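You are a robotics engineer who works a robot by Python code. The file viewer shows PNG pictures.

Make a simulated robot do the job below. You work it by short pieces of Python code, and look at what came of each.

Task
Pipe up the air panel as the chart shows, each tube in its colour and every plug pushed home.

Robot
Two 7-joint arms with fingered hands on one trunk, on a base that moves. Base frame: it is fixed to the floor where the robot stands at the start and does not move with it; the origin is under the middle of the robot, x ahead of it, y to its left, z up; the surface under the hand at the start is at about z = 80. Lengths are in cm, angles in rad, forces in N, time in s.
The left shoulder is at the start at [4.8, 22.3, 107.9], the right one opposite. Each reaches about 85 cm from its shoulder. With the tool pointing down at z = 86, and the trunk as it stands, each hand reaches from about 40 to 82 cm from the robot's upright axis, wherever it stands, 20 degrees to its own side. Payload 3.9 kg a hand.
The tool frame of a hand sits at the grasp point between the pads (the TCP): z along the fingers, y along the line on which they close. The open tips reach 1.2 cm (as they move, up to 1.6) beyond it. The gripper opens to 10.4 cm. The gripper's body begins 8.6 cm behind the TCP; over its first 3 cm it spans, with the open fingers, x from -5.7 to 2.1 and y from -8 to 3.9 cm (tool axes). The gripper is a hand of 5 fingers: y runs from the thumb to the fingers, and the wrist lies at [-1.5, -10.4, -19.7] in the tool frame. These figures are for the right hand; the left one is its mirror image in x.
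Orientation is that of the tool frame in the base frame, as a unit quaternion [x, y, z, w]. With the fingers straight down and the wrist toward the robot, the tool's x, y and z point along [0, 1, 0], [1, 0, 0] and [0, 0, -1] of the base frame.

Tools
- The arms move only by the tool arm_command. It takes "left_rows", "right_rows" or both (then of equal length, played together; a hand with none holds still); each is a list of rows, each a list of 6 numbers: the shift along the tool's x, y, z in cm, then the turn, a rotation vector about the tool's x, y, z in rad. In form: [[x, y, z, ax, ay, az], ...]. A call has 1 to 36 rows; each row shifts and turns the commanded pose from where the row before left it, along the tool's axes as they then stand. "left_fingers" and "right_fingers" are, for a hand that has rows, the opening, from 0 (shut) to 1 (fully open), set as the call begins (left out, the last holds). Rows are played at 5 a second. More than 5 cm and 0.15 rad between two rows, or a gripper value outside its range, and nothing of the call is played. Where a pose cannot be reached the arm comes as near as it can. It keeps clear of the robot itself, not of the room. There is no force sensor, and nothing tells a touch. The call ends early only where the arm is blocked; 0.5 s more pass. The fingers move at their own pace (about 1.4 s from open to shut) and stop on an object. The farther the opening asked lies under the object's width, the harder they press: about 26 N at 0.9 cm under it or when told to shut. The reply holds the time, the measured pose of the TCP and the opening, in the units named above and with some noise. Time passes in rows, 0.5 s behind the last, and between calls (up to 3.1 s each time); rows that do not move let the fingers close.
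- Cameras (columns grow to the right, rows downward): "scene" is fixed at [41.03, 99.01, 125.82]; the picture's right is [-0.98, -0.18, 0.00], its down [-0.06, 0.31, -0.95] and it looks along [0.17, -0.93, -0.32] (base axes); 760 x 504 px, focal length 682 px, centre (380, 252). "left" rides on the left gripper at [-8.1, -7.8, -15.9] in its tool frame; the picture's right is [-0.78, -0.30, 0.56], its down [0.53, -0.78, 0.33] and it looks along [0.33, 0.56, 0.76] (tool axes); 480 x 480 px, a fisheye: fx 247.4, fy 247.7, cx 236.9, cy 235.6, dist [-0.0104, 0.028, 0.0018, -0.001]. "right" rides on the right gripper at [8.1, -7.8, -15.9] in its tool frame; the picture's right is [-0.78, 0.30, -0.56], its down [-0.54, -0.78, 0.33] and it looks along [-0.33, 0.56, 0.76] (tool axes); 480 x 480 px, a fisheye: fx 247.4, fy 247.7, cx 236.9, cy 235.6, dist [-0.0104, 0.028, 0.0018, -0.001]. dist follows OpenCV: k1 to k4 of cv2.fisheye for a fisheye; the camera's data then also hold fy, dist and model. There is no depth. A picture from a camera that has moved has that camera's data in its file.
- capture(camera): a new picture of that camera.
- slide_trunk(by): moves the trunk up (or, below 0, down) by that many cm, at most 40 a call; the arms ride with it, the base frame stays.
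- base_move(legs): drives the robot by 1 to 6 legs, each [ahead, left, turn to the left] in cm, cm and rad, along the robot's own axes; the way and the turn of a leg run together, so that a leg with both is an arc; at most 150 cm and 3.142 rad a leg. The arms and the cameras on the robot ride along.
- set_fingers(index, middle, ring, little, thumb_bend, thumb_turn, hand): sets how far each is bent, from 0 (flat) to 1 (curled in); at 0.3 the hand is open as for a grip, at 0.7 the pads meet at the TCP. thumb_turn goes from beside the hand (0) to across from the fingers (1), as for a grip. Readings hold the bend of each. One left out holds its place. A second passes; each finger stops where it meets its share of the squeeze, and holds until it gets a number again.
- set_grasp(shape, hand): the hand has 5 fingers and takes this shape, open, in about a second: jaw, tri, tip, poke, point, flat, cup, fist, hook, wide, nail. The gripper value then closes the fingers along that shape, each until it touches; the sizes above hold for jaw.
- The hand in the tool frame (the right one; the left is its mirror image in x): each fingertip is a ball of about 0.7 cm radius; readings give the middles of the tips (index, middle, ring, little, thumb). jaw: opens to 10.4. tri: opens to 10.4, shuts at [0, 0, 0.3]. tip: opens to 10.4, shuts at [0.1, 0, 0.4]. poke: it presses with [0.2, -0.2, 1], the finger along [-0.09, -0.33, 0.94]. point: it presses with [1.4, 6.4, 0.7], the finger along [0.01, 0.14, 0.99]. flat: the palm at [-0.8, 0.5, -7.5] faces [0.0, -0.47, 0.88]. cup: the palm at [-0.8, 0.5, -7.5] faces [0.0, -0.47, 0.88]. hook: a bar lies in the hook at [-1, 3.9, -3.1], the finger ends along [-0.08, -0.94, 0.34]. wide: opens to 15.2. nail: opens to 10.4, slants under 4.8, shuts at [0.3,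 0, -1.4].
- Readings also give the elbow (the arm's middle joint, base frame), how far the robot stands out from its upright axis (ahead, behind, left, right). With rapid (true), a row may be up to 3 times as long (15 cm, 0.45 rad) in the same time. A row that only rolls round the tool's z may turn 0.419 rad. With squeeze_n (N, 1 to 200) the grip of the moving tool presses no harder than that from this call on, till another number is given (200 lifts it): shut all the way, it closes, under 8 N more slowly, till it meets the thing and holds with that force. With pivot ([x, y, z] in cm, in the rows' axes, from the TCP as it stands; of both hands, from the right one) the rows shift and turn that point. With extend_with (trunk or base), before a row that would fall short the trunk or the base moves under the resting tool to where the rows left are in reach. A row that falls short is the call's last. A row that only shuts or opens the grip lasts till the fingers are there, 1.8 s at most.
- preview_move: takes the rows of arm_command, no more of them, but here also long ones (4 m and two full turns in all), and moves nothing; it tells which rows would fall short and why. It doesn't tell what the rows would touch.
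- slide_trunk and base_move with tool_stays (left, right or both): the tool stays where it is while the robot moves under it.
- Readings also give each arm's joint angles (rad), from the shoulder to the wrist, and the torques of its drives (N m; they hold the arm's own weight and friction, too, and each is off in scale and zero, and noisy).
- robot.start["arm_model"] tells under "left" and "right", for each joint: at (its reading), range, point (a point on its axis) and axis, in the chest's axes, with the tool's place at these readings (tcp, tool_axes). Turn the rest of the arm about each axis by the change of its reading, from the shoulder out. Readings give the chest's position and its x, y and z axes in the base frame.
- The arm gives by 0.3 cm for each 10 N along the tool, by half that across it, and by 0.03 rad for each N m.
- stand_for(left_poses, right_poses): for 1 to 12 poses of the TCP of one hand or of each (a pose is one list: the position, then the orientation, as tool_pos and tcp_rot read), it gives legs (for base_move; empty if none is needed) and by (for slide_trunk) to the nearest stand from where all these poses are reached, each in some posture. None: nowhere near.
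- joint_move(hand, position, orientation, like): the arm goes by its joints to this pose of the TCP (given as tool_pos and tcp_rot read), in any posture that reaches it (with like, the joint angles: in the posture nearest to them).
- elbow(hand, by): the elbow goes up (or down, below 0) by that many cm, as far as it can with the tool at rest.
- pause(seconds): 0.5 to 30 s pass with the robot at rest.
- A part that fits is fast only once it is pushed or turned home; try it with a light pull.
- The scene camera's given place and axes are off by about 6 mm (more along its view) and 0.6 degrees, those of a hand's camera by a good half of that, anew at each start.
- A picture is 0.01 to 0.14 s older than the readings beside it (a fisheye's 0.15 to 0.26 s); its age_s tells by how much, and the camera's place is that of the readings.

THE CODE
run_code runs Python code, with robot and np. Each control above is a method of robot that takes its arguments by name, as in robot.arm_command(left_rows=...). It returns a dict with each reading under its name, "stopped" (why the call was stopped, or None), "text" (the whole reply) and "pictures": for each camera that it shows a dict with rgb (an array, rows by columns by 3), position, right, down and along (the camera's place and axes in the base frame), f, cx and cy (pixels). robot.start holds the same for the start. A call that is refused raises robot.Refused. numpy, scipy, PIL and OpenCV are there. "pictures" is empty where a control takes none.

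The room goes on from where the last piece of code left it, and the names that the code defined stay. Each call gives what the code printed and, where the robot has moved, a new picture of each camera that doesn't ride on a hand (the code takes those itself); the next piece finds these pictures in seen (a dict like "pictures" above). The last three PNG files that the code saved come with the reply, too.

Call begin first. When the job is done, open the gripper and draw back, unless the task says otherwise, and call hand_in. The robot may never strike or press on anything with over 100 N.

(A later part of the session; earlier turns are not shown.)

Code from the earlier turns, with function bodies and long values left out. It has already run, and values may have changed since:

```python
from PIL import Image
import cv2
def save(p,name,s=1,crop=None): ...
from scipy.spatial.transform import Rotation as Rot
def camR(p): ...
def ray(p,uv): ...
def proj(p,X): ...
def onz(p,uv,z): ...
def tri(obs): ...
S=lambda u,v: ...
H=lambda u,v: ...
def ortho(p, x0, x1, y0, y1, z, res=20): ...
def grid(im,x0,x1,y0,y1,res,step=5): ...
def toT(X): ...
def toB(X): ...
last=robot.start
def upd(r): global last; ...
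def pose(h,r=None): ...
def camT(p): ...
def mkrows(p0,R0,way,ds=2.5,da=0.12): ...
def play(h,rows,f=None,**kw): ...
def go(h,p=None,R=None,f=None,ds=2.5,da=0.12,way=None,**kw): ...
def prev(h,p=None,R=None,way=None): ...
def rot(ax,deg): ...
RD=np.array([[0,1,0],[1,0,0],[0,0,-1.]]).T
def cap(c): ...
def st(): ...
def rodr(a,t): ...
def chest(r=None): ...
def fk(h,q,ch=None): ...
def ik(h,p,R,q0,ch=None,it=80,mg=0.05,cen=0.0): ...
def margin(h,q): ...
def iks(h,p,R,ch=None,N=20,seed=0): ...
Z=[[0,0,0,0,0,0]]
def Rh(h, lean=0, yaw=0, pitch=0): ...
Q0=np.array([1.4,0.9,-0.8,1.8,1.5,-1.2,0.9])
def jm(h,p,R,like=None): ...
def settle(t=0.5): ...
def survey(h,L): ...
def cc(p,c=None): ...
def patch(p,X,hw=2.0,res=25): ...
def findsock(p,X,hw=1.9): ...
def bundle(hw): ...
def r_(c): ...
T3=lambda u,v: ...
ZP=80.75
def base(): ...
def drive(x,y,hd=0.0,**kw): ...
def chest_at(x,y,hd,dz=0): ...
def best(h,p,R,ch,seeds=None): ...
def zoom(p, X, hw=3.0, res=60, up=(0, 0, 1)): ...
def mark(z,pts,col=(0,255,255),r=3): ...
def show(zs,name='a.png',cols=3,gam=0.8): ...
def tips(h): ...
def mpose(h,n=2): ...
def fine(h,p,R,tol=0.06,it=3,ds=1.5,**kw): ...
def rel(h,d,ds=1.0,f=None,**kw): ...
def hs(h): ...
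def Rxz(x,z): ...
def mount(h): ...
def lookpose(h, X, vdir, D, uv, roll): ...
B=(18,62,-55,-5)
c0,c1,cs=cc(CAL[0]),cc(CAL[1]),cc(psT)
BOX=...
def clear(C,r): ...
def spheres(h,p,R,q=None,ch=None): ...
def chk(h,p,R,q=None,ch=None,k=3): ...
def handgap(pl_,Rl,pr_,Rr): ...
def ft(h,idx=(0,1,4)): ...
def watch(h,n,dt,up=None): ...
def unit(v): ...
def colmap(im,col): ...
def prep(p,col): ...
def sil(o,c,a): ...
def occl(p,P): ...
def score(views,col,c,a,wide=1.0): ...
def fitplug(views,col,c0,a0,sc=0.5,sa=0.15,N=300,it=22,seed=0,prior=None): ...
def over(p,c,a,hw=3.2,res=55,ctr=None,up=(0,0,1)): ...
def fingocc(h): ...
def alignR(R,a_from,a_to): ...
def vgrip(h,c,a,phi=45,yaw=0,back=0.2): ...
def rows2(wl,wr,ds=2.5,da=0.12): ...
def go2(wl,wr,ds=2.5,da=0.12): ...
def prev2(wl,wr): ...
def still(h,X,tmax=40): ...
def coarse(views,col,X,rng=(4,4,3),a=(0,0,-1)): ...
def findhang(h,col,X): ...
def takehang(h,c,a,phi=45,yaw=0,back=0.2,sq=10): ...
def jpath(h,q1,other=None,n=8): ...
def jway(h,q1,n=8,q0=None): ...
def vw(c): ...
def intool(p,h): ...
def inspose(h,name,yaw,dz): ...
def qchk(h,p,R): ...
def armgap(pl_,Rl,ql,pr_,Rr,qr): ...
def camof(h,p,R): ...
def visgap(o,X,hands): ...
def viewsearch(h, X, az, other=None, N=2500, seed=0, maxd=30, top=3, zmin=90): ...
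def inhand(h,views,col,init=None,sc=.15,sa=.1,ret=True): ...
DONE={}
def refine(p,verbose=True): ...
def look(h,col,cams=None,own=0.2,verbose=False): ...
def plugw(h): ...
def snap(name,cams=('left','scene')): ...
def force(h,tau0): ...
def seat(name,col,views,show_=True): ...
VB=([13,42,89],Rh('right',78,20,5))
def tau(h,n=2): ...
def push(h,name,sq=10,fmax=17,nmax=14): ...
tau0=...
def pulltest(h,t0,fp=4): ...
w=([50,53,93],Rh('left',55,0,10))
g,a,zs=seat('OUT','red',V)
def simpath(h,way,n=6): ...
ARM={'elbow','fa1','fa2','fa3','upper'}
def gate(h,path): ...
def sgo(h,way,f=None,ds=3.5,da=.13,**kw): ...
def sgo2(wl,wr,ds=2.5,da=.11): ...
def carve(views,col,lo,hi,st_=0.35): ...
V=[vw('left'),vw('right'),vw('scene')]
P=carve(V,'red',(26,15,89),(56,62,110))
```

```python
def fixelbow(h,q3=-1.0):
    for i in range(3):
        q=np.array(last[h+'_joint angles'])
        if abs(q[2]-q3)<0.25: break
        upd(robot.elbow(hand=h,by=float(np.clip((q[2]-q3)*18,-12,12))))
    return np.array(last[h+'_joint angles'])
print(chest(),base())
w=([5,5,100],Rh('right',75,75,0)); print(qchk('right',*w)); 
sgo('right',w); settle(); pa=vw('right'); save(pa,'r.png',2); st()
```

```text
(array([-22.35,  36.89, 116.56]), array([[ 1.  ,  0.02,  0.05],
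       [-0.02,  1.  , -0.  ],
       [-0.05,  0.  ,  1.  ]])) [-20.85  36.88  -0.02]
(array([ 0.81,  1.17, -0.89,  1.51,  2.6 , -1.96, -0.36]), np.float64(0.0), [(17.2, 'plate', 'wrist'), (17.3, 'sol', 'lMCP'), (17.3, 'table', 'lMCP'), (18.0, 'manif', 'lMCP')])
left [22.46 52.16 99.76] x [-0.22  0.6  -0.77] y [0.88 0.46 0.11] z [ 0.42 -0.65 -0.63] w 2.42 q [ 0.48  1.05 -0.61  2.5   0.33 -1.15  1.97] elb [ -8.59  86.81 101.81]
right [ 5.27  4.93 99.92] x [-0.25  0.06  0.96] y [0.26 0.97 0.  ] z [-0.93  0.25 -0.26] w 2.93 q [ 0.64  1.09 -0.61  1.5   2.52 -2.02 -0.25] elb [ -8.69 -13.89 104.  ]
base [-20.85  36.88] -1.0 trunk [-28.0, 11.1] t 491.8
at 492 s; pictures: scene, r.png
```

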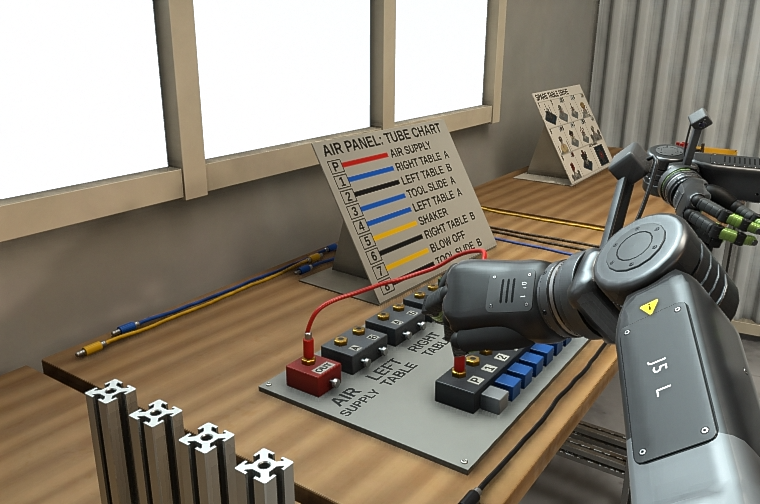

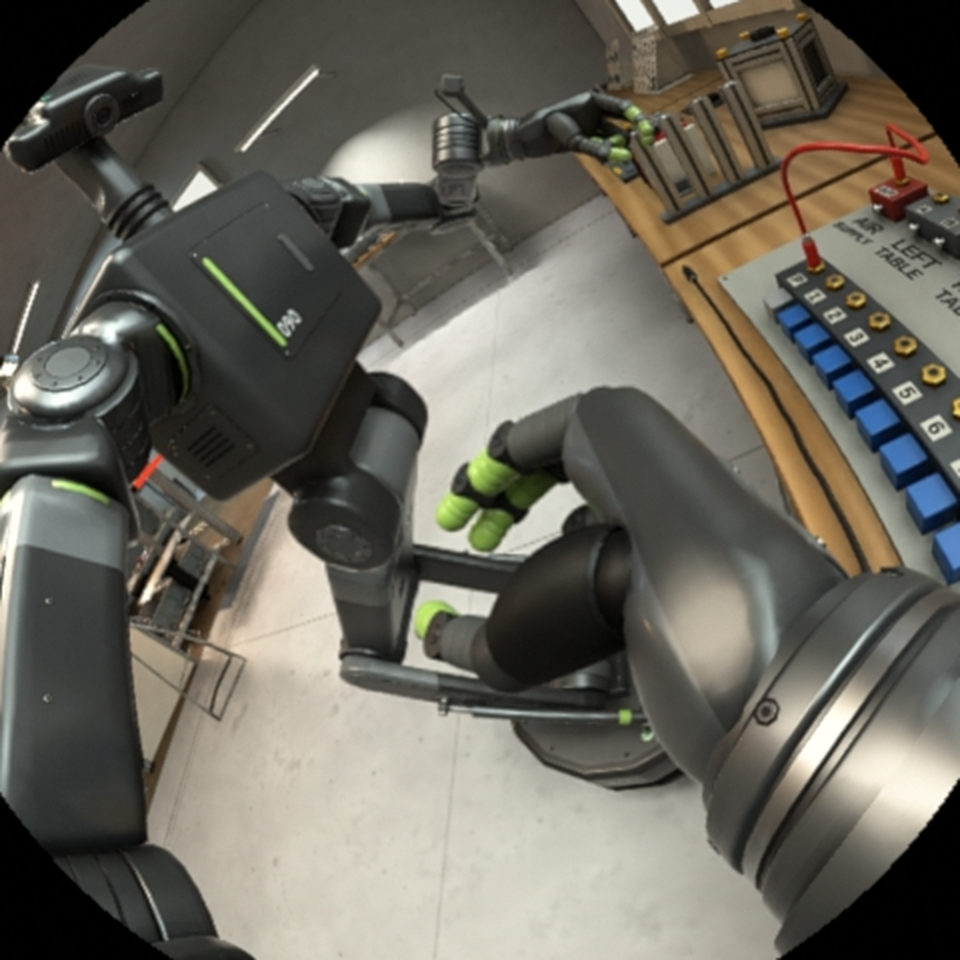

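```python
def ony(p,uv,y):
    o,d=ray(p,uv); return o+d*(y-o[1])/d[1]
b=base()
for n,uv,dy in (('waist cap',(345,545),-8),('waist front',(398,530),-7),('waist front L',(427,410),7),('chest low R',(222,497),-13),('chest low L',(380,305),13),('chest top L',(270,172),11)):
    print(n,ony(pa,H(*uv),b[1]+dy)-[b[0],b[1],0])
sgo('right',([15,5,106],Rh('right',45,10,10)))
sgo('left',([25,50,112],Rh('left',30,0,20)))
upd(robot.slide_trunk(by=-8)); print(chest()[0]-np.r_[base()[:2],0],chest()[1][:,0])
for bx in (4,7,10):
  for by in (25,32):
    ch=chest_at(bx,by,0)
    for X in ([82,58,81.3],[85,50,81.3]):
        q,n=ik('left',np.array(X),Rh('left',0,0),Q0,ch,cen=.3); print(bx,by,X,q,round(n,3),chk('left',X,Rh('left',0,0),q,ch,k=4))
```

```text
waist cap [-7.59 -8.   84.5 ]
waist front [-0.35 -7.   82.48]
waist front L [ 5.43  7.   87.22]
chest low R [ -7.89 -13.   101.11]
chest low L [  7.5   13.   100.61]
chest top L [ 10.03  11.   122.08]
[  0.99   0.   108.39] [ 0.99 -0.02 -0.13]
4 25 [82, 58, 81.3] [ 1.62  0.13 -0.93  0.08  1.13 -0.8  -0.32] 0.037 [(1.3, 'table', 'iDIP'), (3.4, 'wall', 'iPIP'), (4.8, 'sill', 'palm'), (15.1, 'dev', 'elbow')]
4 25 [85, 50, 81.3] [ 1.57 -0.   -1.6   0.08  1.79 -0.83 -0.23] 0.955 [(0.4, 'wall', 'iPIP'), (1.3, 'table', 'iDIP'), (2.9, 'sill', 'palm'), (12.1, 'dev', 'fa1')]
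4 32 [82, 58, 81.3] [ 1.56  0.13 -0.97  0.13  0.99 -0.85 -0.03] 0.004 [(1.3, 'table', 'iDIP'), (3.4, 'wall', 'iPIP'), (4.8, 'sill', 'palm'), (12.5, 'posts', 'elbow')]
4 32 [85, 50, 81.3] [ 1.58 -0.03  1.67  0.08 -1.79 -0.81  0.13] 0.775 [(0.4, 'wall', 'iPIP'), (1.3, 'table', 'iDIP'), (2.9, 'sill', 'palm'), (13.5, 'dev', 'fa1')]
7 25 [82, 58, 81.3] [ 1.4   0.43 -0.89  0.61  0.92 -1.    0.08] 0.0 [(1.3, 'table', 'iDIP'), (3.4, 'wall', 'iPIP'), (4.8, 'sill', 'palm'), (8.6, 'posts', 'elbow')]
7 25 [85, 50, 81.3] [ 1.55  0.1  -0.8   0.13  0.81 -0.86 -0.02] 0.002 [(0.4, 'wall', 'iPIP'), (1.3, 'table', 'iDIP'), (2.9, 'sill', 'palm'), (12.8, 'dev', 'elbow')]
7 32 [82, 58, 81.3] [ 1.39  0.37 -0.98  0.73  0.85 -1.03  0.28] 0.0 [(1.3, 'table', 'iDIP'), (3.4, 'posts', 'elbow'), (3.4, 'wall', 'iPIP'), (4.8, 'sill', 'palm')]
7 32 [85, 50, 81.3] [ 1.55 -0.   -0.87  0.13  0.78 -0.86  0.13] 0.001 [(0.4, 'wall', 'iPIP'), (1.3, 'table', 'iDIP'), (2.9, 'sill', 'palm'), (13.2, 'dev', 'elbow')]
10 25 [82, 58, 81.3] [ 1.33  0.57 -0.95  0.91  0.93 -1.05  0.24] 0.0 [(1.3, 'table', 'iDIP'), (3.4, 'wall', 'iPIP'), (4.2, 'posts', 'elbow'), (4.8, 'sill', 'palm')]
10 25 [85, 50, 81.3] [ 1.39  0.36 -0.99  0.74  0.84 -1.03  0.31] 0.0 [(0.4, 'wall', 'iPIP'), (1.3, 'table', 'iDIP'), (2.9, 'sill', 'palm'), (10.5, 'dev', 'elbow')]
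10 32 [82, 58, 81.3] [ 1.34  0.5  -1.02  0.99  0.85 -1.09  0.42] 0.0 [(-0.6, 'posts', 'elbow'), (1.3, 'table', 'iDIP'), (3.4, 'wall', 'iPIP'), (4.8, 'sill', 'palm')]
10 32 [85, 50, 81.3] [ 1.41  0.26 -1.05  0.74  0.79 -1.06  0.45] 0.0 [(0.4, 'wall', 'iPIP'), (1.3, 'table', 'iDIP'), (2.9, 'sill', 'palm'), (7.1, 'posts', 'elbow')]
at 498 s; pictures: scene
```

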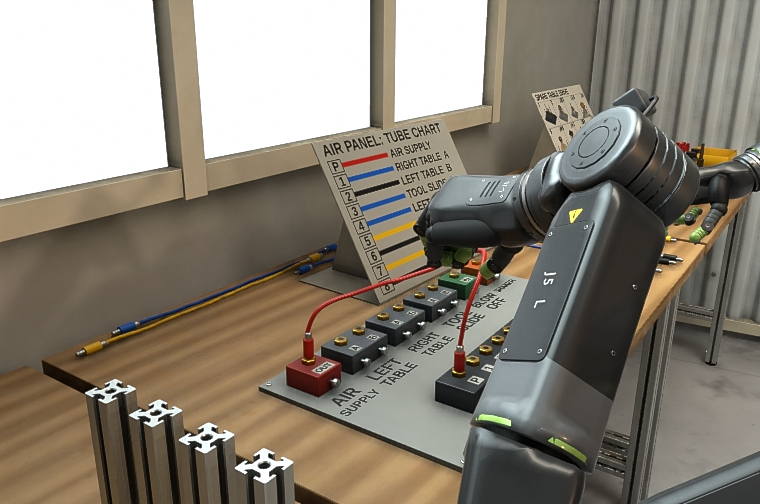

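```python
sgo('left',([27,55,114],Rh('left',20,0,30)))
sgo('right',([12,0,108],Rh('right',45,10,10)))
print(fixelbow('left'))
drive(-20,22); drive(8.5,22); st()
sgo('left',([72,50,98],Rh('left',10,0,15))); settle(); pa=vw('left')
sgo('left',([76,58,90],Rh('left',10,0,10))); settle(); pb=vw('left'); st()
B=(74,92,35,66)
Image.fromarray(np.vstack([grid(ortho(p,*B,ZP,40),*B,40,2) for p in (pa,pb)])).save('a.png'); save(pb,'l.png',2)
```

```text
[ 1.9   1.1  -1.1   2.31  1.03 -1.41  1.45]
left [ 56.67  40.01 113.86] x [ 0.    0.94 -0.34] y [0.87 0.17 0.47] z [ 0.5  -0.3  -0.82] w 2.42 q [ 1.9   1.1  -1.1   2.31  1.03 -1.41  1.45] elb [ 30.2   72.09 112.25]
right [ 41.63 -15.13 107.82] x [-0.12  0.69  0.71] y [0.99 0.05 0.12] z [ 0.05  0.72 -0.69] w 2.93 q [ 1.35  2.04 -0.98  2.04  2.6  -0.97  0.05] elb [  1.01 -30.59 113.43]
base [ 9.08 21.81] -0.7 trunk [-20.1, 19.1] t 507.3
Traceback (most recent call last):
  File "code65", line 7, in <module>
    sgo('left',([76,58,90],Rh('left',10,0,10))); settle(); pb=vw('left'); st()
    ~~~^^^^^^^^^^^^^^^^^^^^^^^^^^^^^^^^^^^^^^^^
  File "code62", line 24, in sgo
    if w[0]<0 or gp[0]<1.5 or 'every' not in tx: raise RuntimeError('not moved: %s %s %s'%(w,gp,tx[:250]))
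                                                 ^^^^^^^^^^^^^^^^^^^^^^^^^^^^^^^^^^^^^^^^^^^^^^^^^^^^^^^^^
RuntimeError: not moved: (-0.9, 'posts', 'elbow', [76.0, 58.0, 90.0]) (60.3, 'cam', 'iDIP') every row is in reach
left fingertips at the last pose, as now bent (base frame): [[94.9, 18.7, 90.5], [95.6, 20.3, 90.2], [93.3, 24.2, 95.3], [93.7, 25.4, 95.5], [91.4, 21.2, 89.7]]
at 510 s; pictures: scene
```

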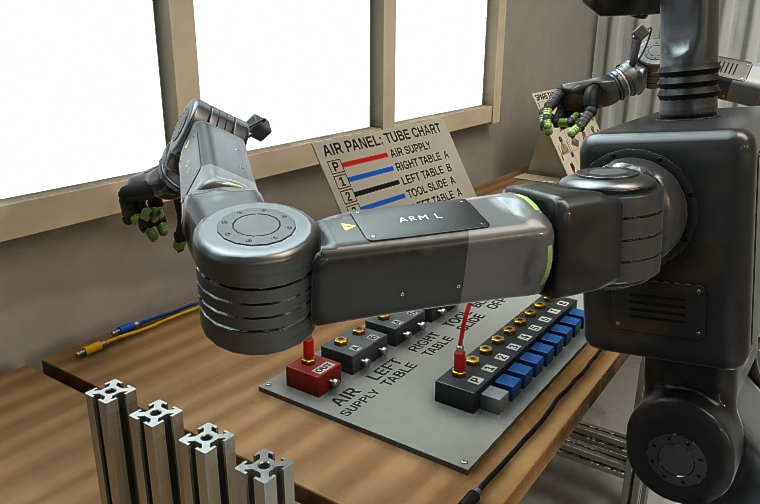

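```python
upd(robot.elbow(hand='left',by=5)); st()
sgo('left',([80,55,88],Rh('left',5,0,5))); settle(); pb=vw('left'); st()
B=(74,92,35,66)
Image.fromarray(np.vstack([grid(ortho(p,*B,ZP,40),*B,40,2) for p in (pa,pb)])).save('a.png'); save(pb,'l.png',2)
```

```text
left [72.03 50.07 97.71] x [-0.    0.98 -0.18] y [0.97 0.05 0.25] z [ 0.26 -0.17 -0.95] w 2.42 q [ 1.96  1.06 -1.72  1.72  1.14 -0.85  0.96] elb [ 31.82  71.29 112.2 ]
right [ 41.59 -15.13 107.84] x [-0.12  0.69  0.71] y [0.99 0.05 0.12] z [ 0.05  0.72 -0.69] w 2.93 q [ 1.35  2.04 -0.97  2.04  2.61 -0.97  0.05] elb [  0.76 -30.45 113.17]
base [ 9.07 21.8 ] -0.7 trunk [-20.1, 19.1] t 511.1
off by 0.52 cm 0.010 rad
left [80.13 54.94 88.53] x [ 0.01  1.   -0.08] y [ 1.   -0.    0.09] z [ 0.09 -0.08 -0.99] w 2.42 q [ 1.77  0.8  -1.72  1.11  1.44 -0.78  0.44] elb [ 38.59  66.03 109.07]
right [ 41.65 -15.12 107.82] x [-0.12  0.69  0.71] y [0.99 0.05 0.12] z [ 0.05  0.72 -0.69] w 2.93 q [ 1.35  2.04 -0.97  2.04  2.61 -0.97  0.05] elb [  0.76 -30.45 113.17]
base [ 9.07 21.8 ] -0.7 trunk [-20.1, 19.1] t 513.2
at 513 s; pictures: scene, a.png, l.png
```

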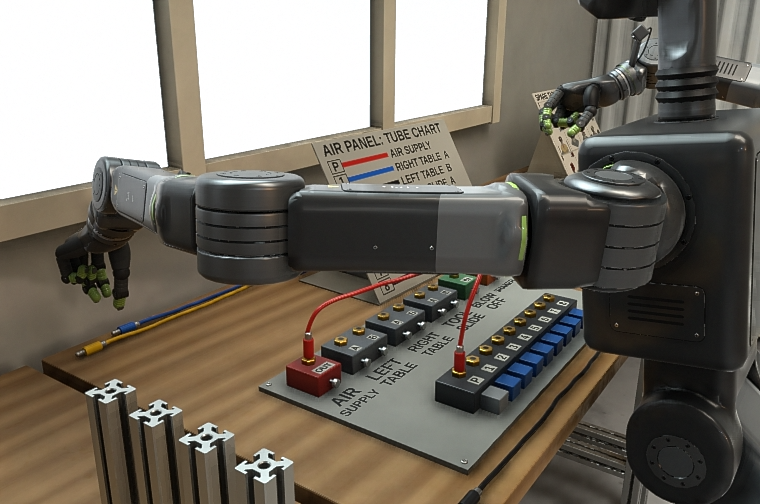

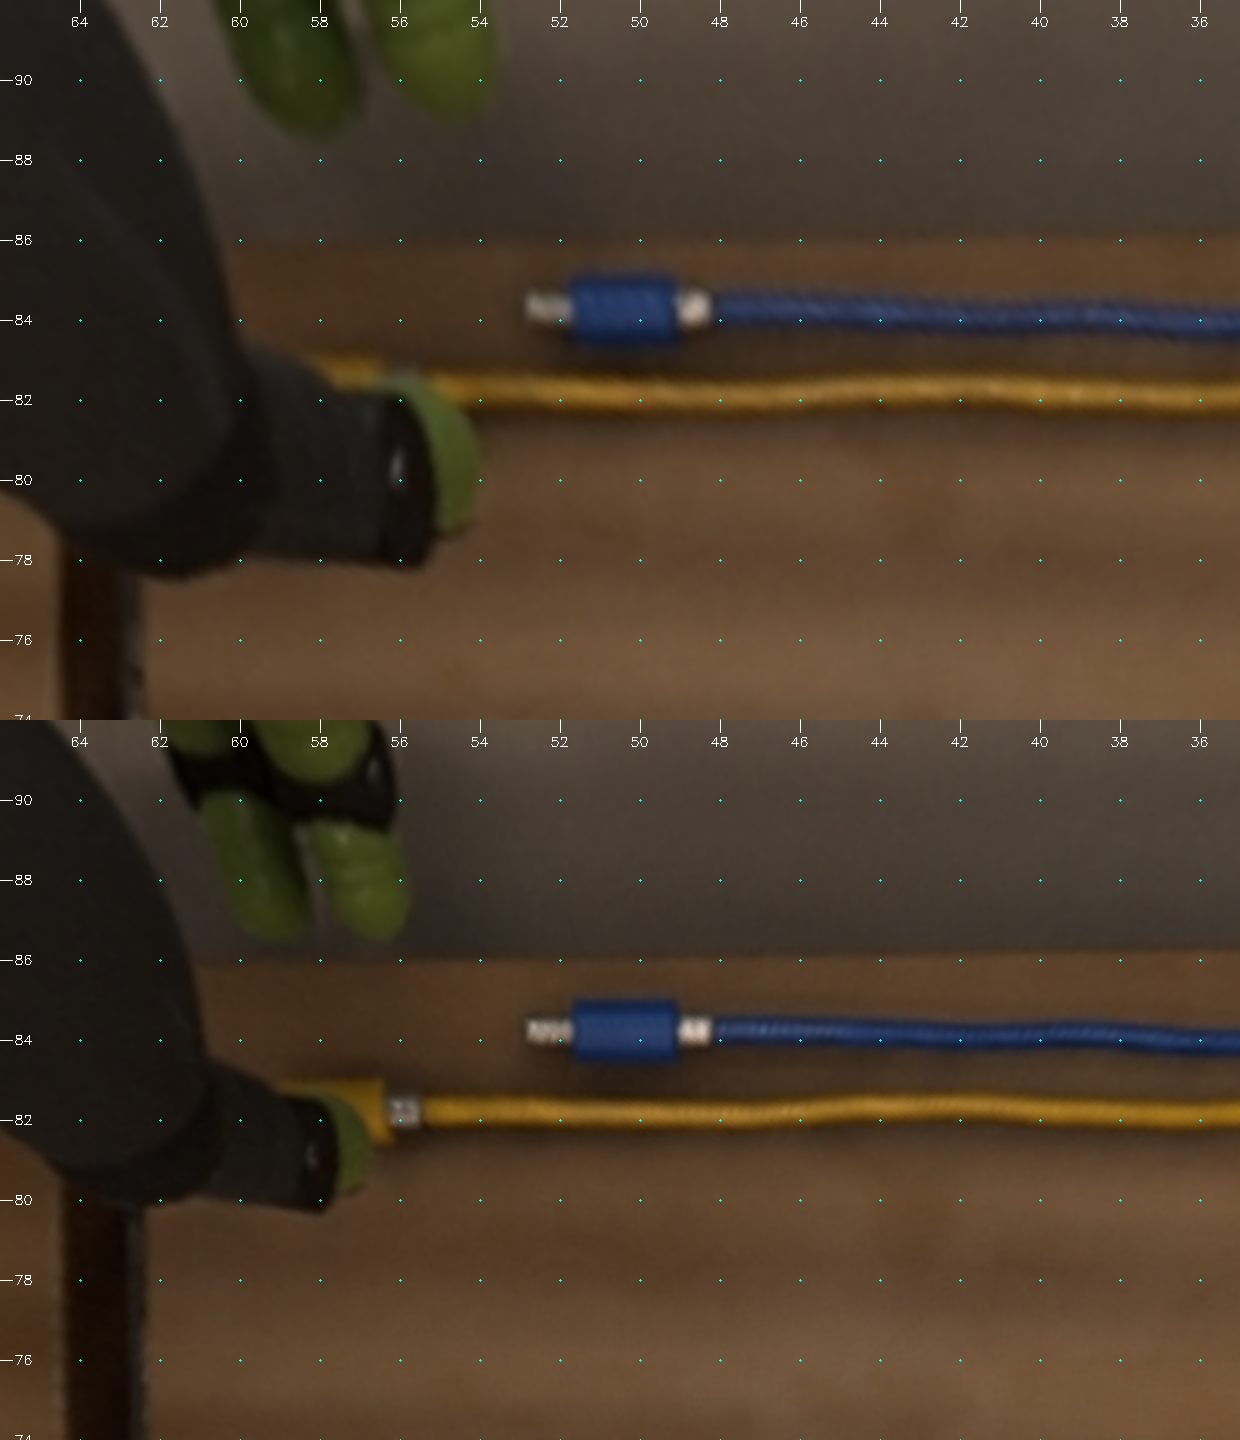

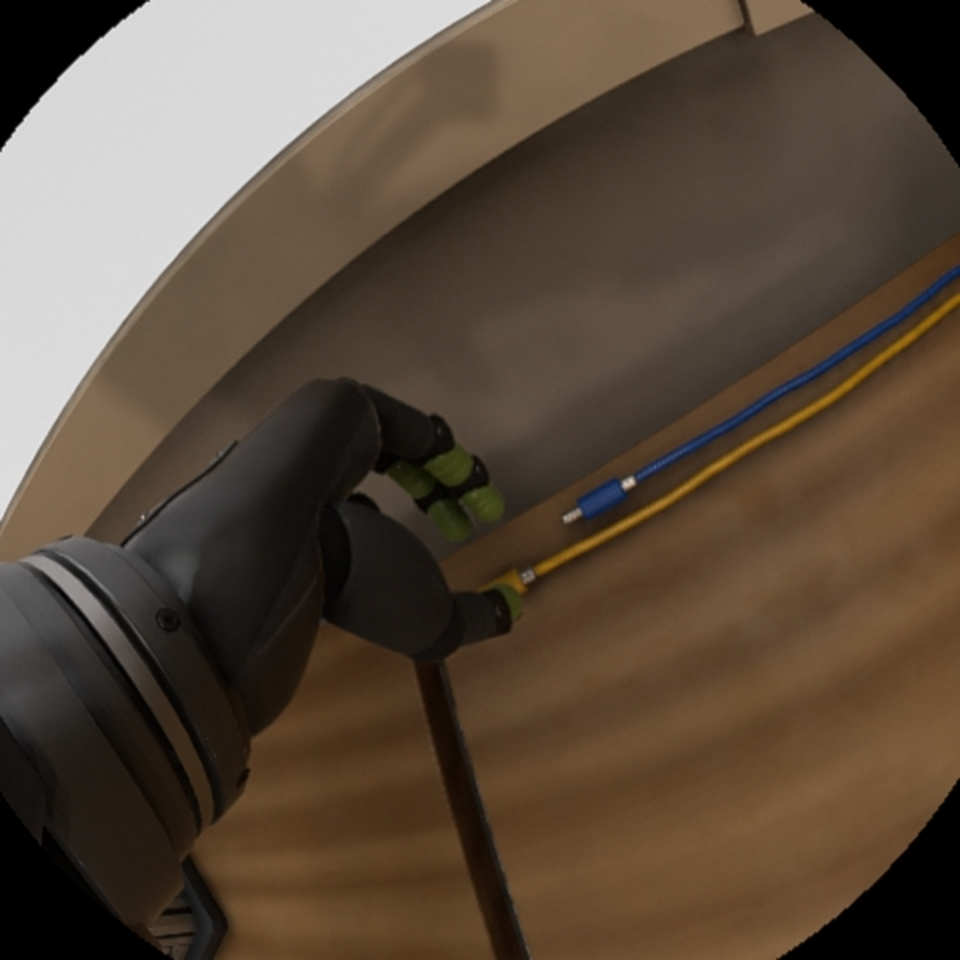

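```python
def wallview(p,X,ys,zs):
    G=np.stack(np.broadcast_arrays(X,ys[None,:],zs[:,None]),-1); uv=proj(p,G).astype(np.float32)
    return cv2.remap(p['rgb'],uv[...,0],uv[...,1],cv2.INTER_CUBIC)
ys=np.arange(50,20,-.05); zs_=np.arange(106,80,-.05)
ims=[wallview(p,90.,ys,zs_) for p in (pb,pa,cs,c1)]
ims=[np.clip(i*(130/i.mean()),0,255).astype(np.uint8) for i in ims]
Image.fromarray(np.vstack([np.hstack(ims[:2]),np.hstack(ims[2:])])).save('a.png')
```

```text
at 513 s; pictures: a.png
```

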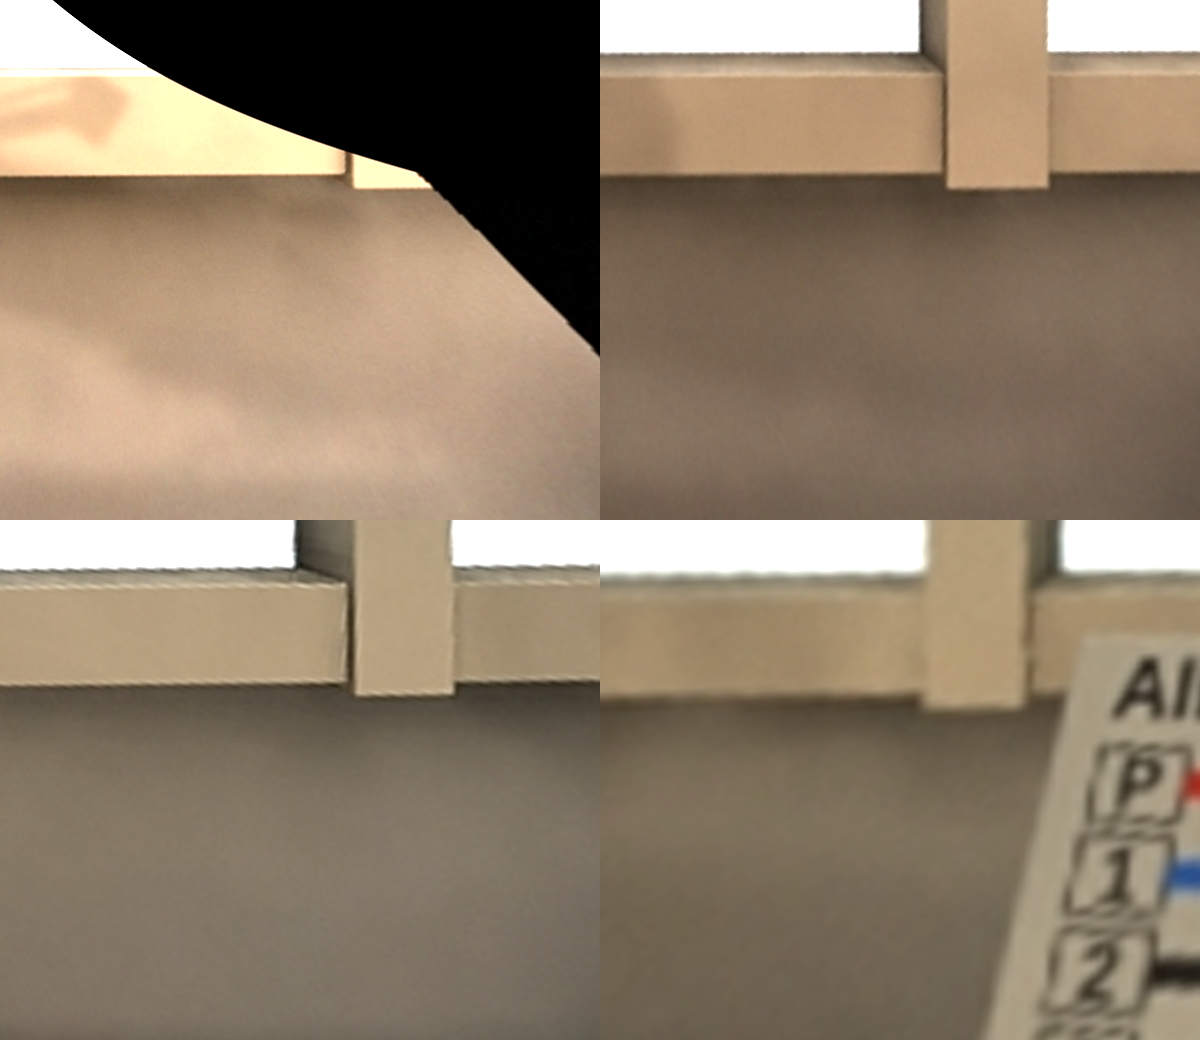

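```python
BOX['wall']=([91.5,-200,0],[99,200,200]); BOX['sill']=([88.4,-200,97],[99,200,200])
def fittable(views,col,c0,a0,sc=.3):
    pr_=lambda c,a:0.05*((c[:,2]-ZP)/.1)**2+0.05*(a[:,2]/.05)**2
    rs=[fitplug(views,col,np.array(c0,float),a0,[sc,sc,.03],.06,seed=k,it=14,prior=pr_) for k in (0,1)]
    return max(rs,key=lambda r:r[2].mean())
def tablepick(h,col,c,a,sgn,f=0.26,sq=10,zt=81.3,views=()):
    # sgn=+1: the stem along tool +x
    Rp=Rxz(sgn*np.array([a[0],a[1],0]),[0,0,-1]); c=np.array([c[0],c[1],ZP])
    go(h,c+[0,0,5],Rp,f=f,ds=2); settle(); V=list(views)+[vw(h)]
    go(h,c+[0,0,2.0],Rp,ds=1.5); settle(); V.append(vw(h))
    c1,a1,s=fittable(V,col,c,unit([a[0],a[1],0])); print('plug',c1,a1,s); zs=[over(V[-1],c1,a1,up=(1,0,0))]
    if np.linalg.norm(c1-c)>0.9 or s.mean()<0.3: show(zs); raise RuntimeError('doubtful fit')
    Rp=Rxz(sgn*np.array([a1[0],a1[1],0]),[0,0,-1])
    fine(h,np.r_[c1[:2],zt+1.0]+Rp[:,1]*0.1,Rp,tol=.1,it=2)
    rel(h,[0,0,zt-pose(h)[0][2]],0.4); settle(); print('down',pose(h)[0],ft(h))
    play(h,Z,0.0,squeeze_n=sq); settle(); rel(h,[0,0,2.5],0.8); settle()
    print('held',last[h+'_width'],ft(h)); p,R=pose(h); zs.append(zoom(vw(h),p,3.2,55,up=(1,0,0)))
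    return zs
print(qchk('left',[82.2,57.7,81.3],RD))
zs=tablepick('left','yellow',[82.2,57.7],[0,1,0],1); show(zs)
```

```text
(array([ 1.64,  0.63, -1.72,  0.77,  1.54, -0.77,  0.21]), np.float64(0.0), [(1.3, 'table', 'iDIP'), (4.9, 'sill', 'palm'), (5.2, 'wall', 'iPIP'), (9.3, 'posts', 'elbow')])
plug [82.09 57.53 80.74] [-0.02  1.   -0.  ] [0.4  0.38]
down [82.28 57.35 81.37] [-0.88  2.1   0.41  0.91  2.05  0.39  0.01 -2.29  0.29]
held 0.66 [-0.89  1.08  0.42  0.85  1.2   0.4   0.   -1.26  0.32]
at 524 s; pictures: scene, a.png
```

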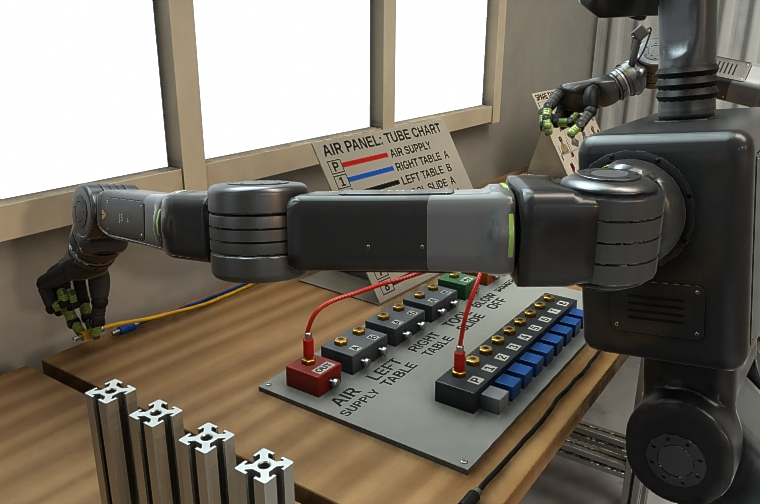

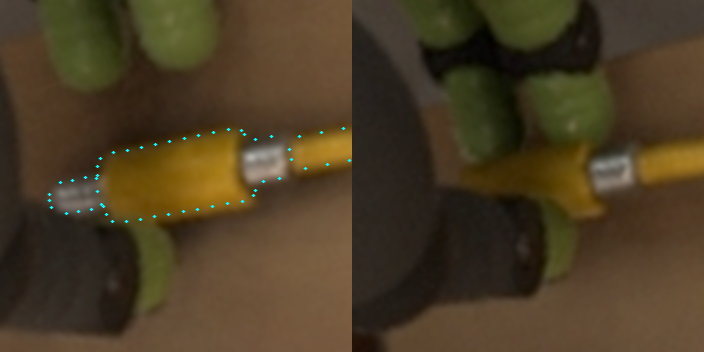

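```python
sgo('left',([71.5,55,84],Rh('left',0,18)),ds=1.5)
settle(); rel('left',[0,0,81.4-pose('left')[0][2]],0.6); play('left',Z,0.26); rel('left',[0,0,6],1.5)
sgo('left',([82,49.5,88],Rh('left',0,0))); settle(); pa=vw('left')
print(qchk('left',[84.3,50.35,81.3],RD))
zs=tablepick('left','blue',[84.15,50.25],[0,1,0],1,f=0.24,views=[pa]); show(zs)
```

```text
(array([ 1.64,  0.47, -1.73,  0.7 ,  1.48, -0.78,  0.33]), np.float64(0.0), [(1.3, 'table', 'iDIP'), (3.1, 'wall', 'iPIP'), (3.5, 'sill', 'palm'), (13.4, 'posts', 'elbow')])
plug [84.12 50.31 80.75] [-0.01  1.   -0.  ] [0.57 0.45 0.45]
down [84.22 50.26 81.33] [-0.79  1.97  0.43  0.8   1.99  0.41 -0.05 -2.19  0.29]
held 0.66 [-0.84  0.81  0.4   0.85  0.9   0.35 -0.03 -1.37  0.29]
at 545 s; pictures: scene, a.png
```

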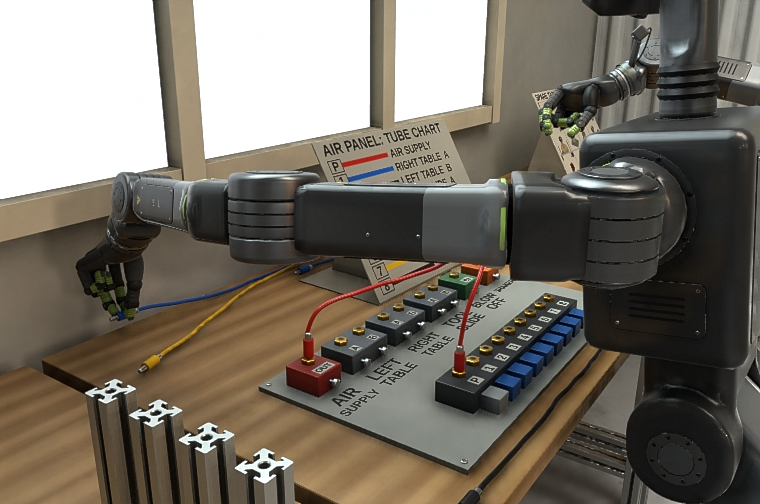

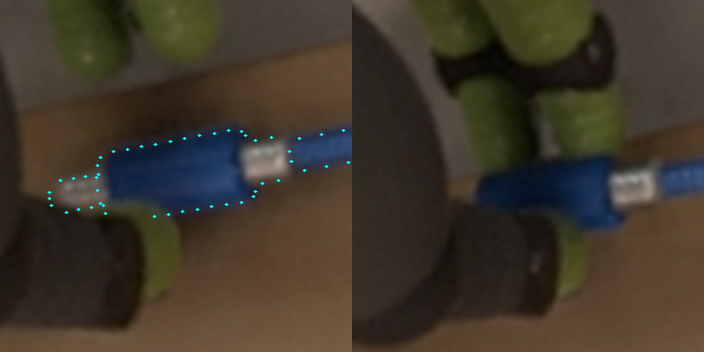

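```python
def held(h):
    w=last[h+'_width']; T=np.array(last[h+'_fingertips']); d=T[0,1]-T[4,1]
    if d<1.6: raise RuntimeError('%s may have lost its plug: %s'%(h,ft(h)))
    return round(d,2)
play('left',Z,squeeze_n=7)
for w in (([80,50,100],Rh('left',0,0,15)),([78,49,118],Rh('left',-10,0,45)),([74,47,138],Rh('left',-25,0,75)),([68,47,148],Rh('left',-35,0,85))):
    sgo('left',w,ds=2,da=.08); print(held('left'),np.array(last['left_joint angles']))
settle(2); save(vw('right'),'r.png',2)
```

```text
2.37 [ 2.01  0.78 -1.81  1.33  1.23 -0.86  0.73]
2.21 [ 2.19  0.9  -1.72  1.64  0.69 -0.86  0.99]
Traceback (most recent call last):
  File "code70", line 8, in <module>
    sgo('left',w,ds=2,da=.08); print(held('left'),np.array(last['left_joint angles']))
                                     ~~~~^^^^^^^^
  File "code70", line 4, in held
    if d<1.6: raise RuntimeError('%s may have lost its plug: %s'%(h,ft(h)))
              ^^^^^^^^^^^^^^^^^^^^^^^^^^^^^^^^^^^^^^^^^^^^^^^^^^^^^^^^^^^^^
RuntimeError: left may have lost its plug: [-0.87  0.33  0.3   0.96  0.12  0.3  -0.11 -0.58  0.19]
at 554 s; pictures: scene
```

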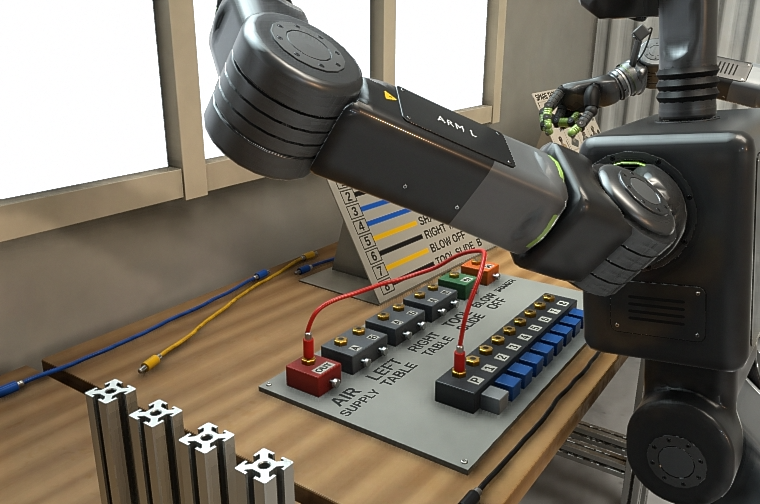

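```python
play('left',Z,0.26)
sgo('left',[([72,48,120],Rh('left',0,0,45)),([70,50,102],Rh('left',5,10,20))]); settle(); pa=vw('left')
sgo('left',([72,42,100],Rh('left',5,-20,20))); settle(); pb=vw('left')
B=(60,92,8,80)
Image.fromarray(np.vstack([grid((255*(ortho(p,*B,ZP,20)/255.)**.7).astype(np.uint8),*B,20,4) for p in (pa,pb)])).save('a.png'); save(pa,'l.png',2); st()
```

```text
left [ 71.93  42.14 100.05] x [ 0.34  0.94 -0.08] y [ 0.89 -0.3   0.34] z [ 0.3  -0.19 -0.94] w 2.52 q [ 1.97  0.97 -1.73  1.71  1.27 -0.7   0.65] elb [ 34.02  69.72 113.68]
right [ 41.74 -15.06 107.95] x [-0.12  0.69  0.71] y [0.99 0.05 0.12] z [ 0.04  0.72 -0.69] w 2.93 q [ 1.36  2.04 -0.99  2.04  2.6  -0.96  0.05] elb [  1.06 -30.4  113.68]
base [ 9.07 21.8 ] -0.7 trunk [-20.1, 19.1] t 561.1
at 561 s; pictures: scene, a.png, l.png
```

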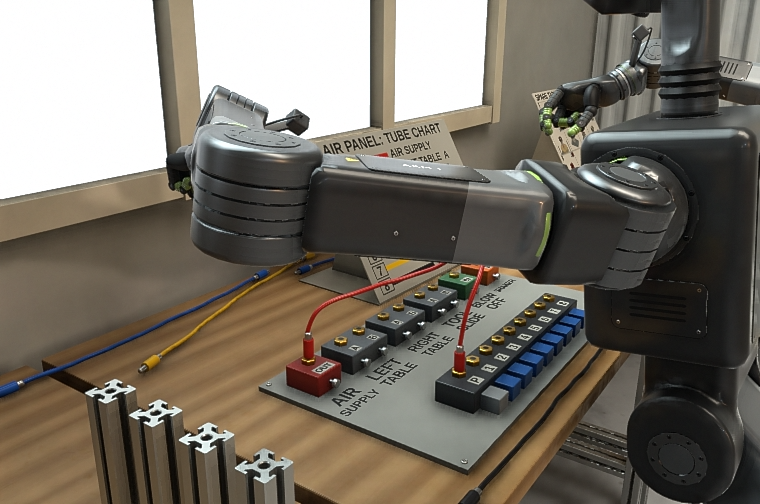

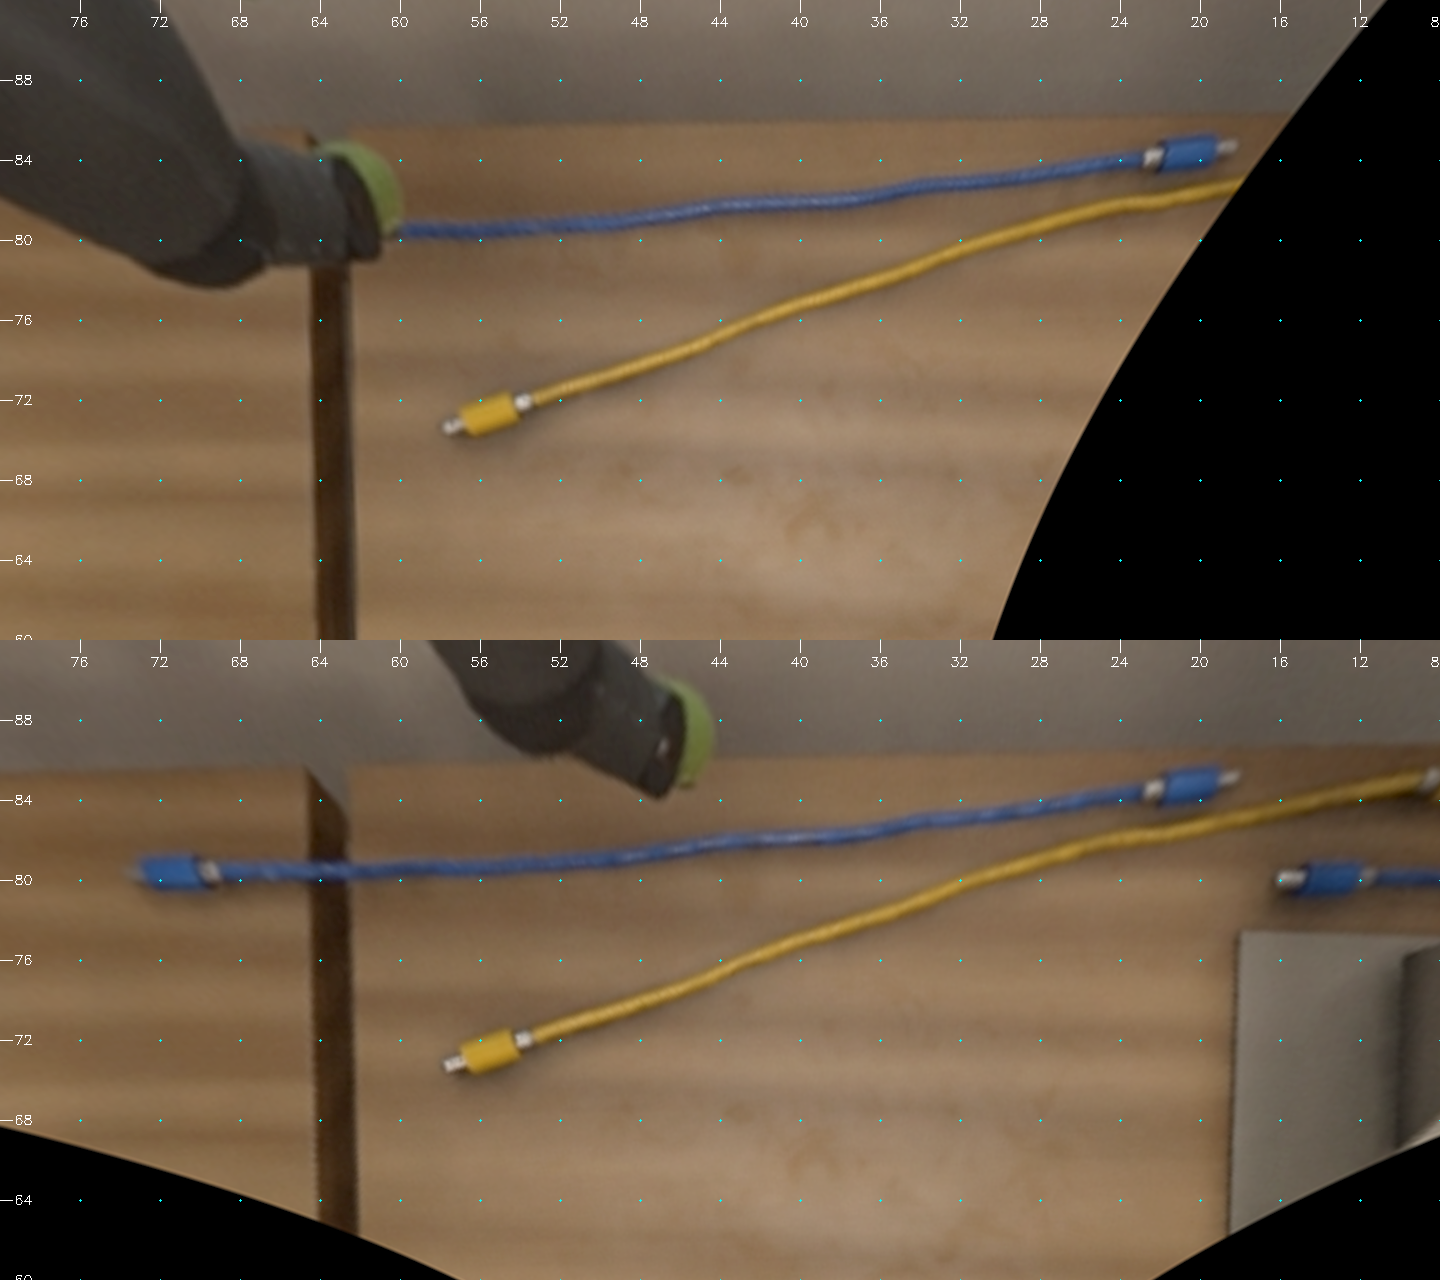

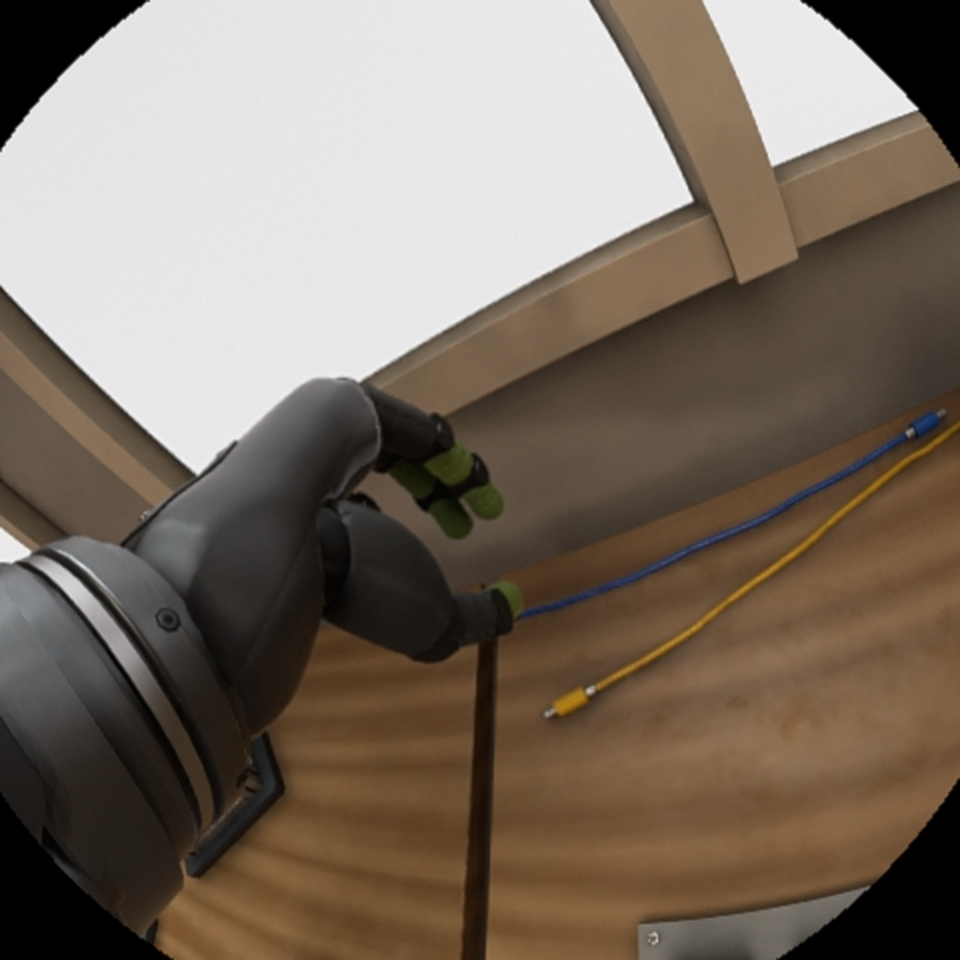

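```python
def tablepick(h,col,c,a,sgn,f=0.26,sq=11,views=()):
    Rp=Rxz(sgn*np.array([a[0],a[1],0]),[0,0,-1]); c=np.array([c[0],c[1],ZP])
    sgo(h,(c+[0,0,5],Rp),f=f,ds=2); settle(); V=list(views)+[vw(h)]
    go(h,c+[0,0,2.2],Rp,ds=1.5); settle(); V.append(vw(h))
    c1,a1,s=fittable(V,col,c,unit([a[0],a[1],0])); print('plug',c1,a1,s); zs=[over(V[-1],c1,a1,up=(1,0,0))]
    if np.linalg.norm(c1-c)>1.1 or s.mean()<0.3: show(zs); raise RuntimeError('doubtful fit')
    Rp=Rxz(sgn*np.array([a1[0],a1[1],0]),[0,0,-1])
    fine(h,np.r_[c1[:2],82.2]+Rp[:,1]*0.1,Rp,tol=.1,it=2)
    rel(h,[0,0,81.55-pose(h)[0][2]],0.3); t0=tau(h)
    for i in range(5):
        rel(h,[0,0,-.18]); settle(); F=force(h,t0); print(' z',pose(h)[0][2].round(2),F.round(1),ft(h))
        if F[2]>2.0 or pose(h)[0][2]<81.0: break
    play(h,Z,0.0,squeeze_n=sq); settle(); rel(h,[0,0,2.5],0.8); settle()
    print('held',last[h+'_width'],ft(h)); p,R=pose(h); zs.append(zoom(vw(h),p,3.2,55,up=(1,0,0)))
    return zs
drive(9,25,-12); st()
print(qchk('left',[80.3,71.3,81.3],RD))
sgo('left',([77,66,92],Rh('left',0,0,5))); settle(); pa=vw('left')
zs=tablepick('left','blue',[80.3,71.3],[0,1,0],1,views=[pa]); show(zs); st()
```

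```text
left [ 74.62  32.23 100.15] x [ 0.52  0.85 -0.08] y [ 0.82 -0.47  0.34] z [ 0.25 -0.24 -0.94] w 2.52 q [ 1.97  0.97 -1.73  1.71  1.27 -0.7   0.65] elb [ 42.75  67.07 113.26]
right [ 33.58 -17.68 107.83] x [0.02 0.7  0.71] y [ 0.98 -0.14  0.12] z [ 0.19  0.7  -0.69] w 2.93 q [ 1.36  2.04 -0.99  2.04  2.6  -0.96  0.05] elb [ -9.39 -24.69 113.73]
base [ 9.   24.57] -12.1 trunk [-20.4, 18.8] t 562.8
(array([ 1.69,  1.09, -1.86,  0.87,  1.79, -0.7 , -0.04]), np.float64(0.001), [(1.3, 'table', 'iDIP'), (4.3, 'posts', 'fa1'), (6.4, 'sill', 'palm'), (7.1, 'wall', 'iPIP')])
off by 0.47 cm 0.007 rad
plug [80.21 70.91 80.75] [-0.04  1.   -0.  ] [0.3  0.52 0.5 ]
 z 81.35 [-0.2  0.2  0.2] [-0.97  2.    0.36  0.9   2.21  0.42 -0.05 -2.14  0.3 ]
 z 81.27 [-0.1 -0.1  1.2] [-0.97  2.    0.36  0.84  1.95  0.4  -0.05 -2.14  0.3 ]
 z 81.15 [-1.   0.1  3.6] [-0.97  2.    0.36  0.89  2.04  0.33 -0.02 -2.14  0.31]
held 0.65 [-0.95  0.89  0.35  0.8   0.92  0.41 -0.02 -1.44  0.32]
left [80.24 70.84 83.49] x [-0.04  1.   -0.  ] y [ 1.    0.04 -0.  ] z [-0. -0. -1.] w 0.65 q [ 1.7   1.13 -1.74  0.93  1.63 -0.79  0.07] elb [ 40.    70.3  107.23]
right [ 33.61 -17.63 107.87] x [0.02 0.7  0.71] y [ 0.98 -0.15  0.12] z [ 0.19  0.69 -0.69] w 2.93 q [ 1.36  2.04 -0.98  2.04  2.6  -0.97  0.06] elb [ -9.58 -24.82 113.19]
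base [ 9.   24.57] -12.1 trunk [-20.0, 19.1] t 581.0
at 581 s; pictures: scene, a.png
```

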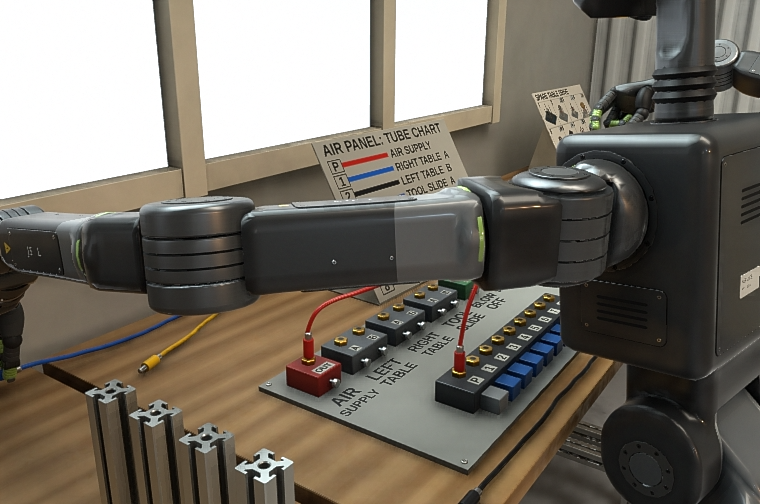

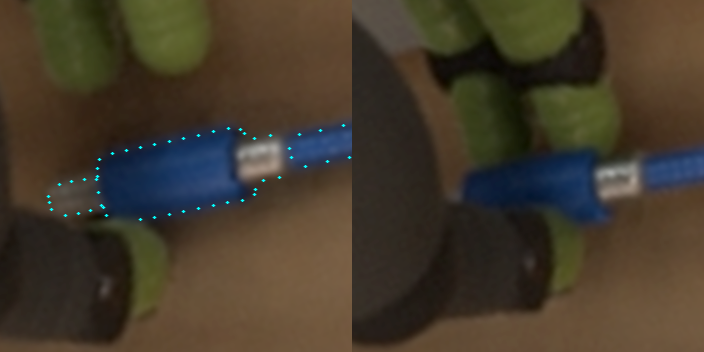

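```python
sgo('left',([70,60,90],Rh('left',-10,15)),ds=1.5,da=.08); print(held('left'))
drive(3,20,0,tool_stays='left'); print(held('left'))
zs=[]
def own(h): return zoom(vw(h),pose(h)[0],2.6,60,up=pose(h)[1][:,1])
zs.append(own('left'))
for pt in (20,40,60,30,0):
    sgo('left',([66,58,91],rot('z',20)@Rh('left',-10,0,pt)),ds=1.5,da=.08); settle(); print(pt,ft('left')); zs.append(own('left'))
    if last['left_width']<.2: break
show(zs)
```

```text
2.33
2.2
20 [-0.95  0.89  0.35  0.94  0.89  0.42 -0.01 -1.31  0.24]
40 [-0.77  0.87  0.45  0.94  0.89  0.42  0.09 -1.3   0.36]
Traceback (most recent call last):
  File "code73", line 8, in <module>
    sgo('left',([66,58,91],rot('z',20)@Rh('left',-10,0,pt)),ds=1.5,da=.08); settle(); print(pt,ft('left')); zs.append(own('left'))
    ~~~^^^^^^^^^^^^^^^^^^^^^^^^^^^^^^^^^^^^^^^^^^^^^^^^^^^^^^^^^^^^^^^^^^^
  File "code62", line 24, in sgo
    if w[0]<0 or gp[0]<1.5 or 'every' not in tx: raise RuntimeError('not moved: %s %s %s'%(w,gp,tx[:250]))
                                                 ^^^^^^^^^^^^^^^^^^^^^^^^^^^^^^^^^^^^^^^^^^^^^^^^^^^^^^^^^
RuntimeError: not moved: (-1.1, 'posts', 'elbow', [66.0, 58.0, 91.0]) (60.1, 'cam', 'iDIP') every row is in reach
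left fingertips at the last pose, as now bent (base frame): [[84.7, 23.8, 91.0], [85.0, 25.4, 91.5], [78.6, 27.1, 94.3], [78.2, 28.3, 94.5], [84.1, 24.9, 90.4]]
at 593 s; pictures: scene
```

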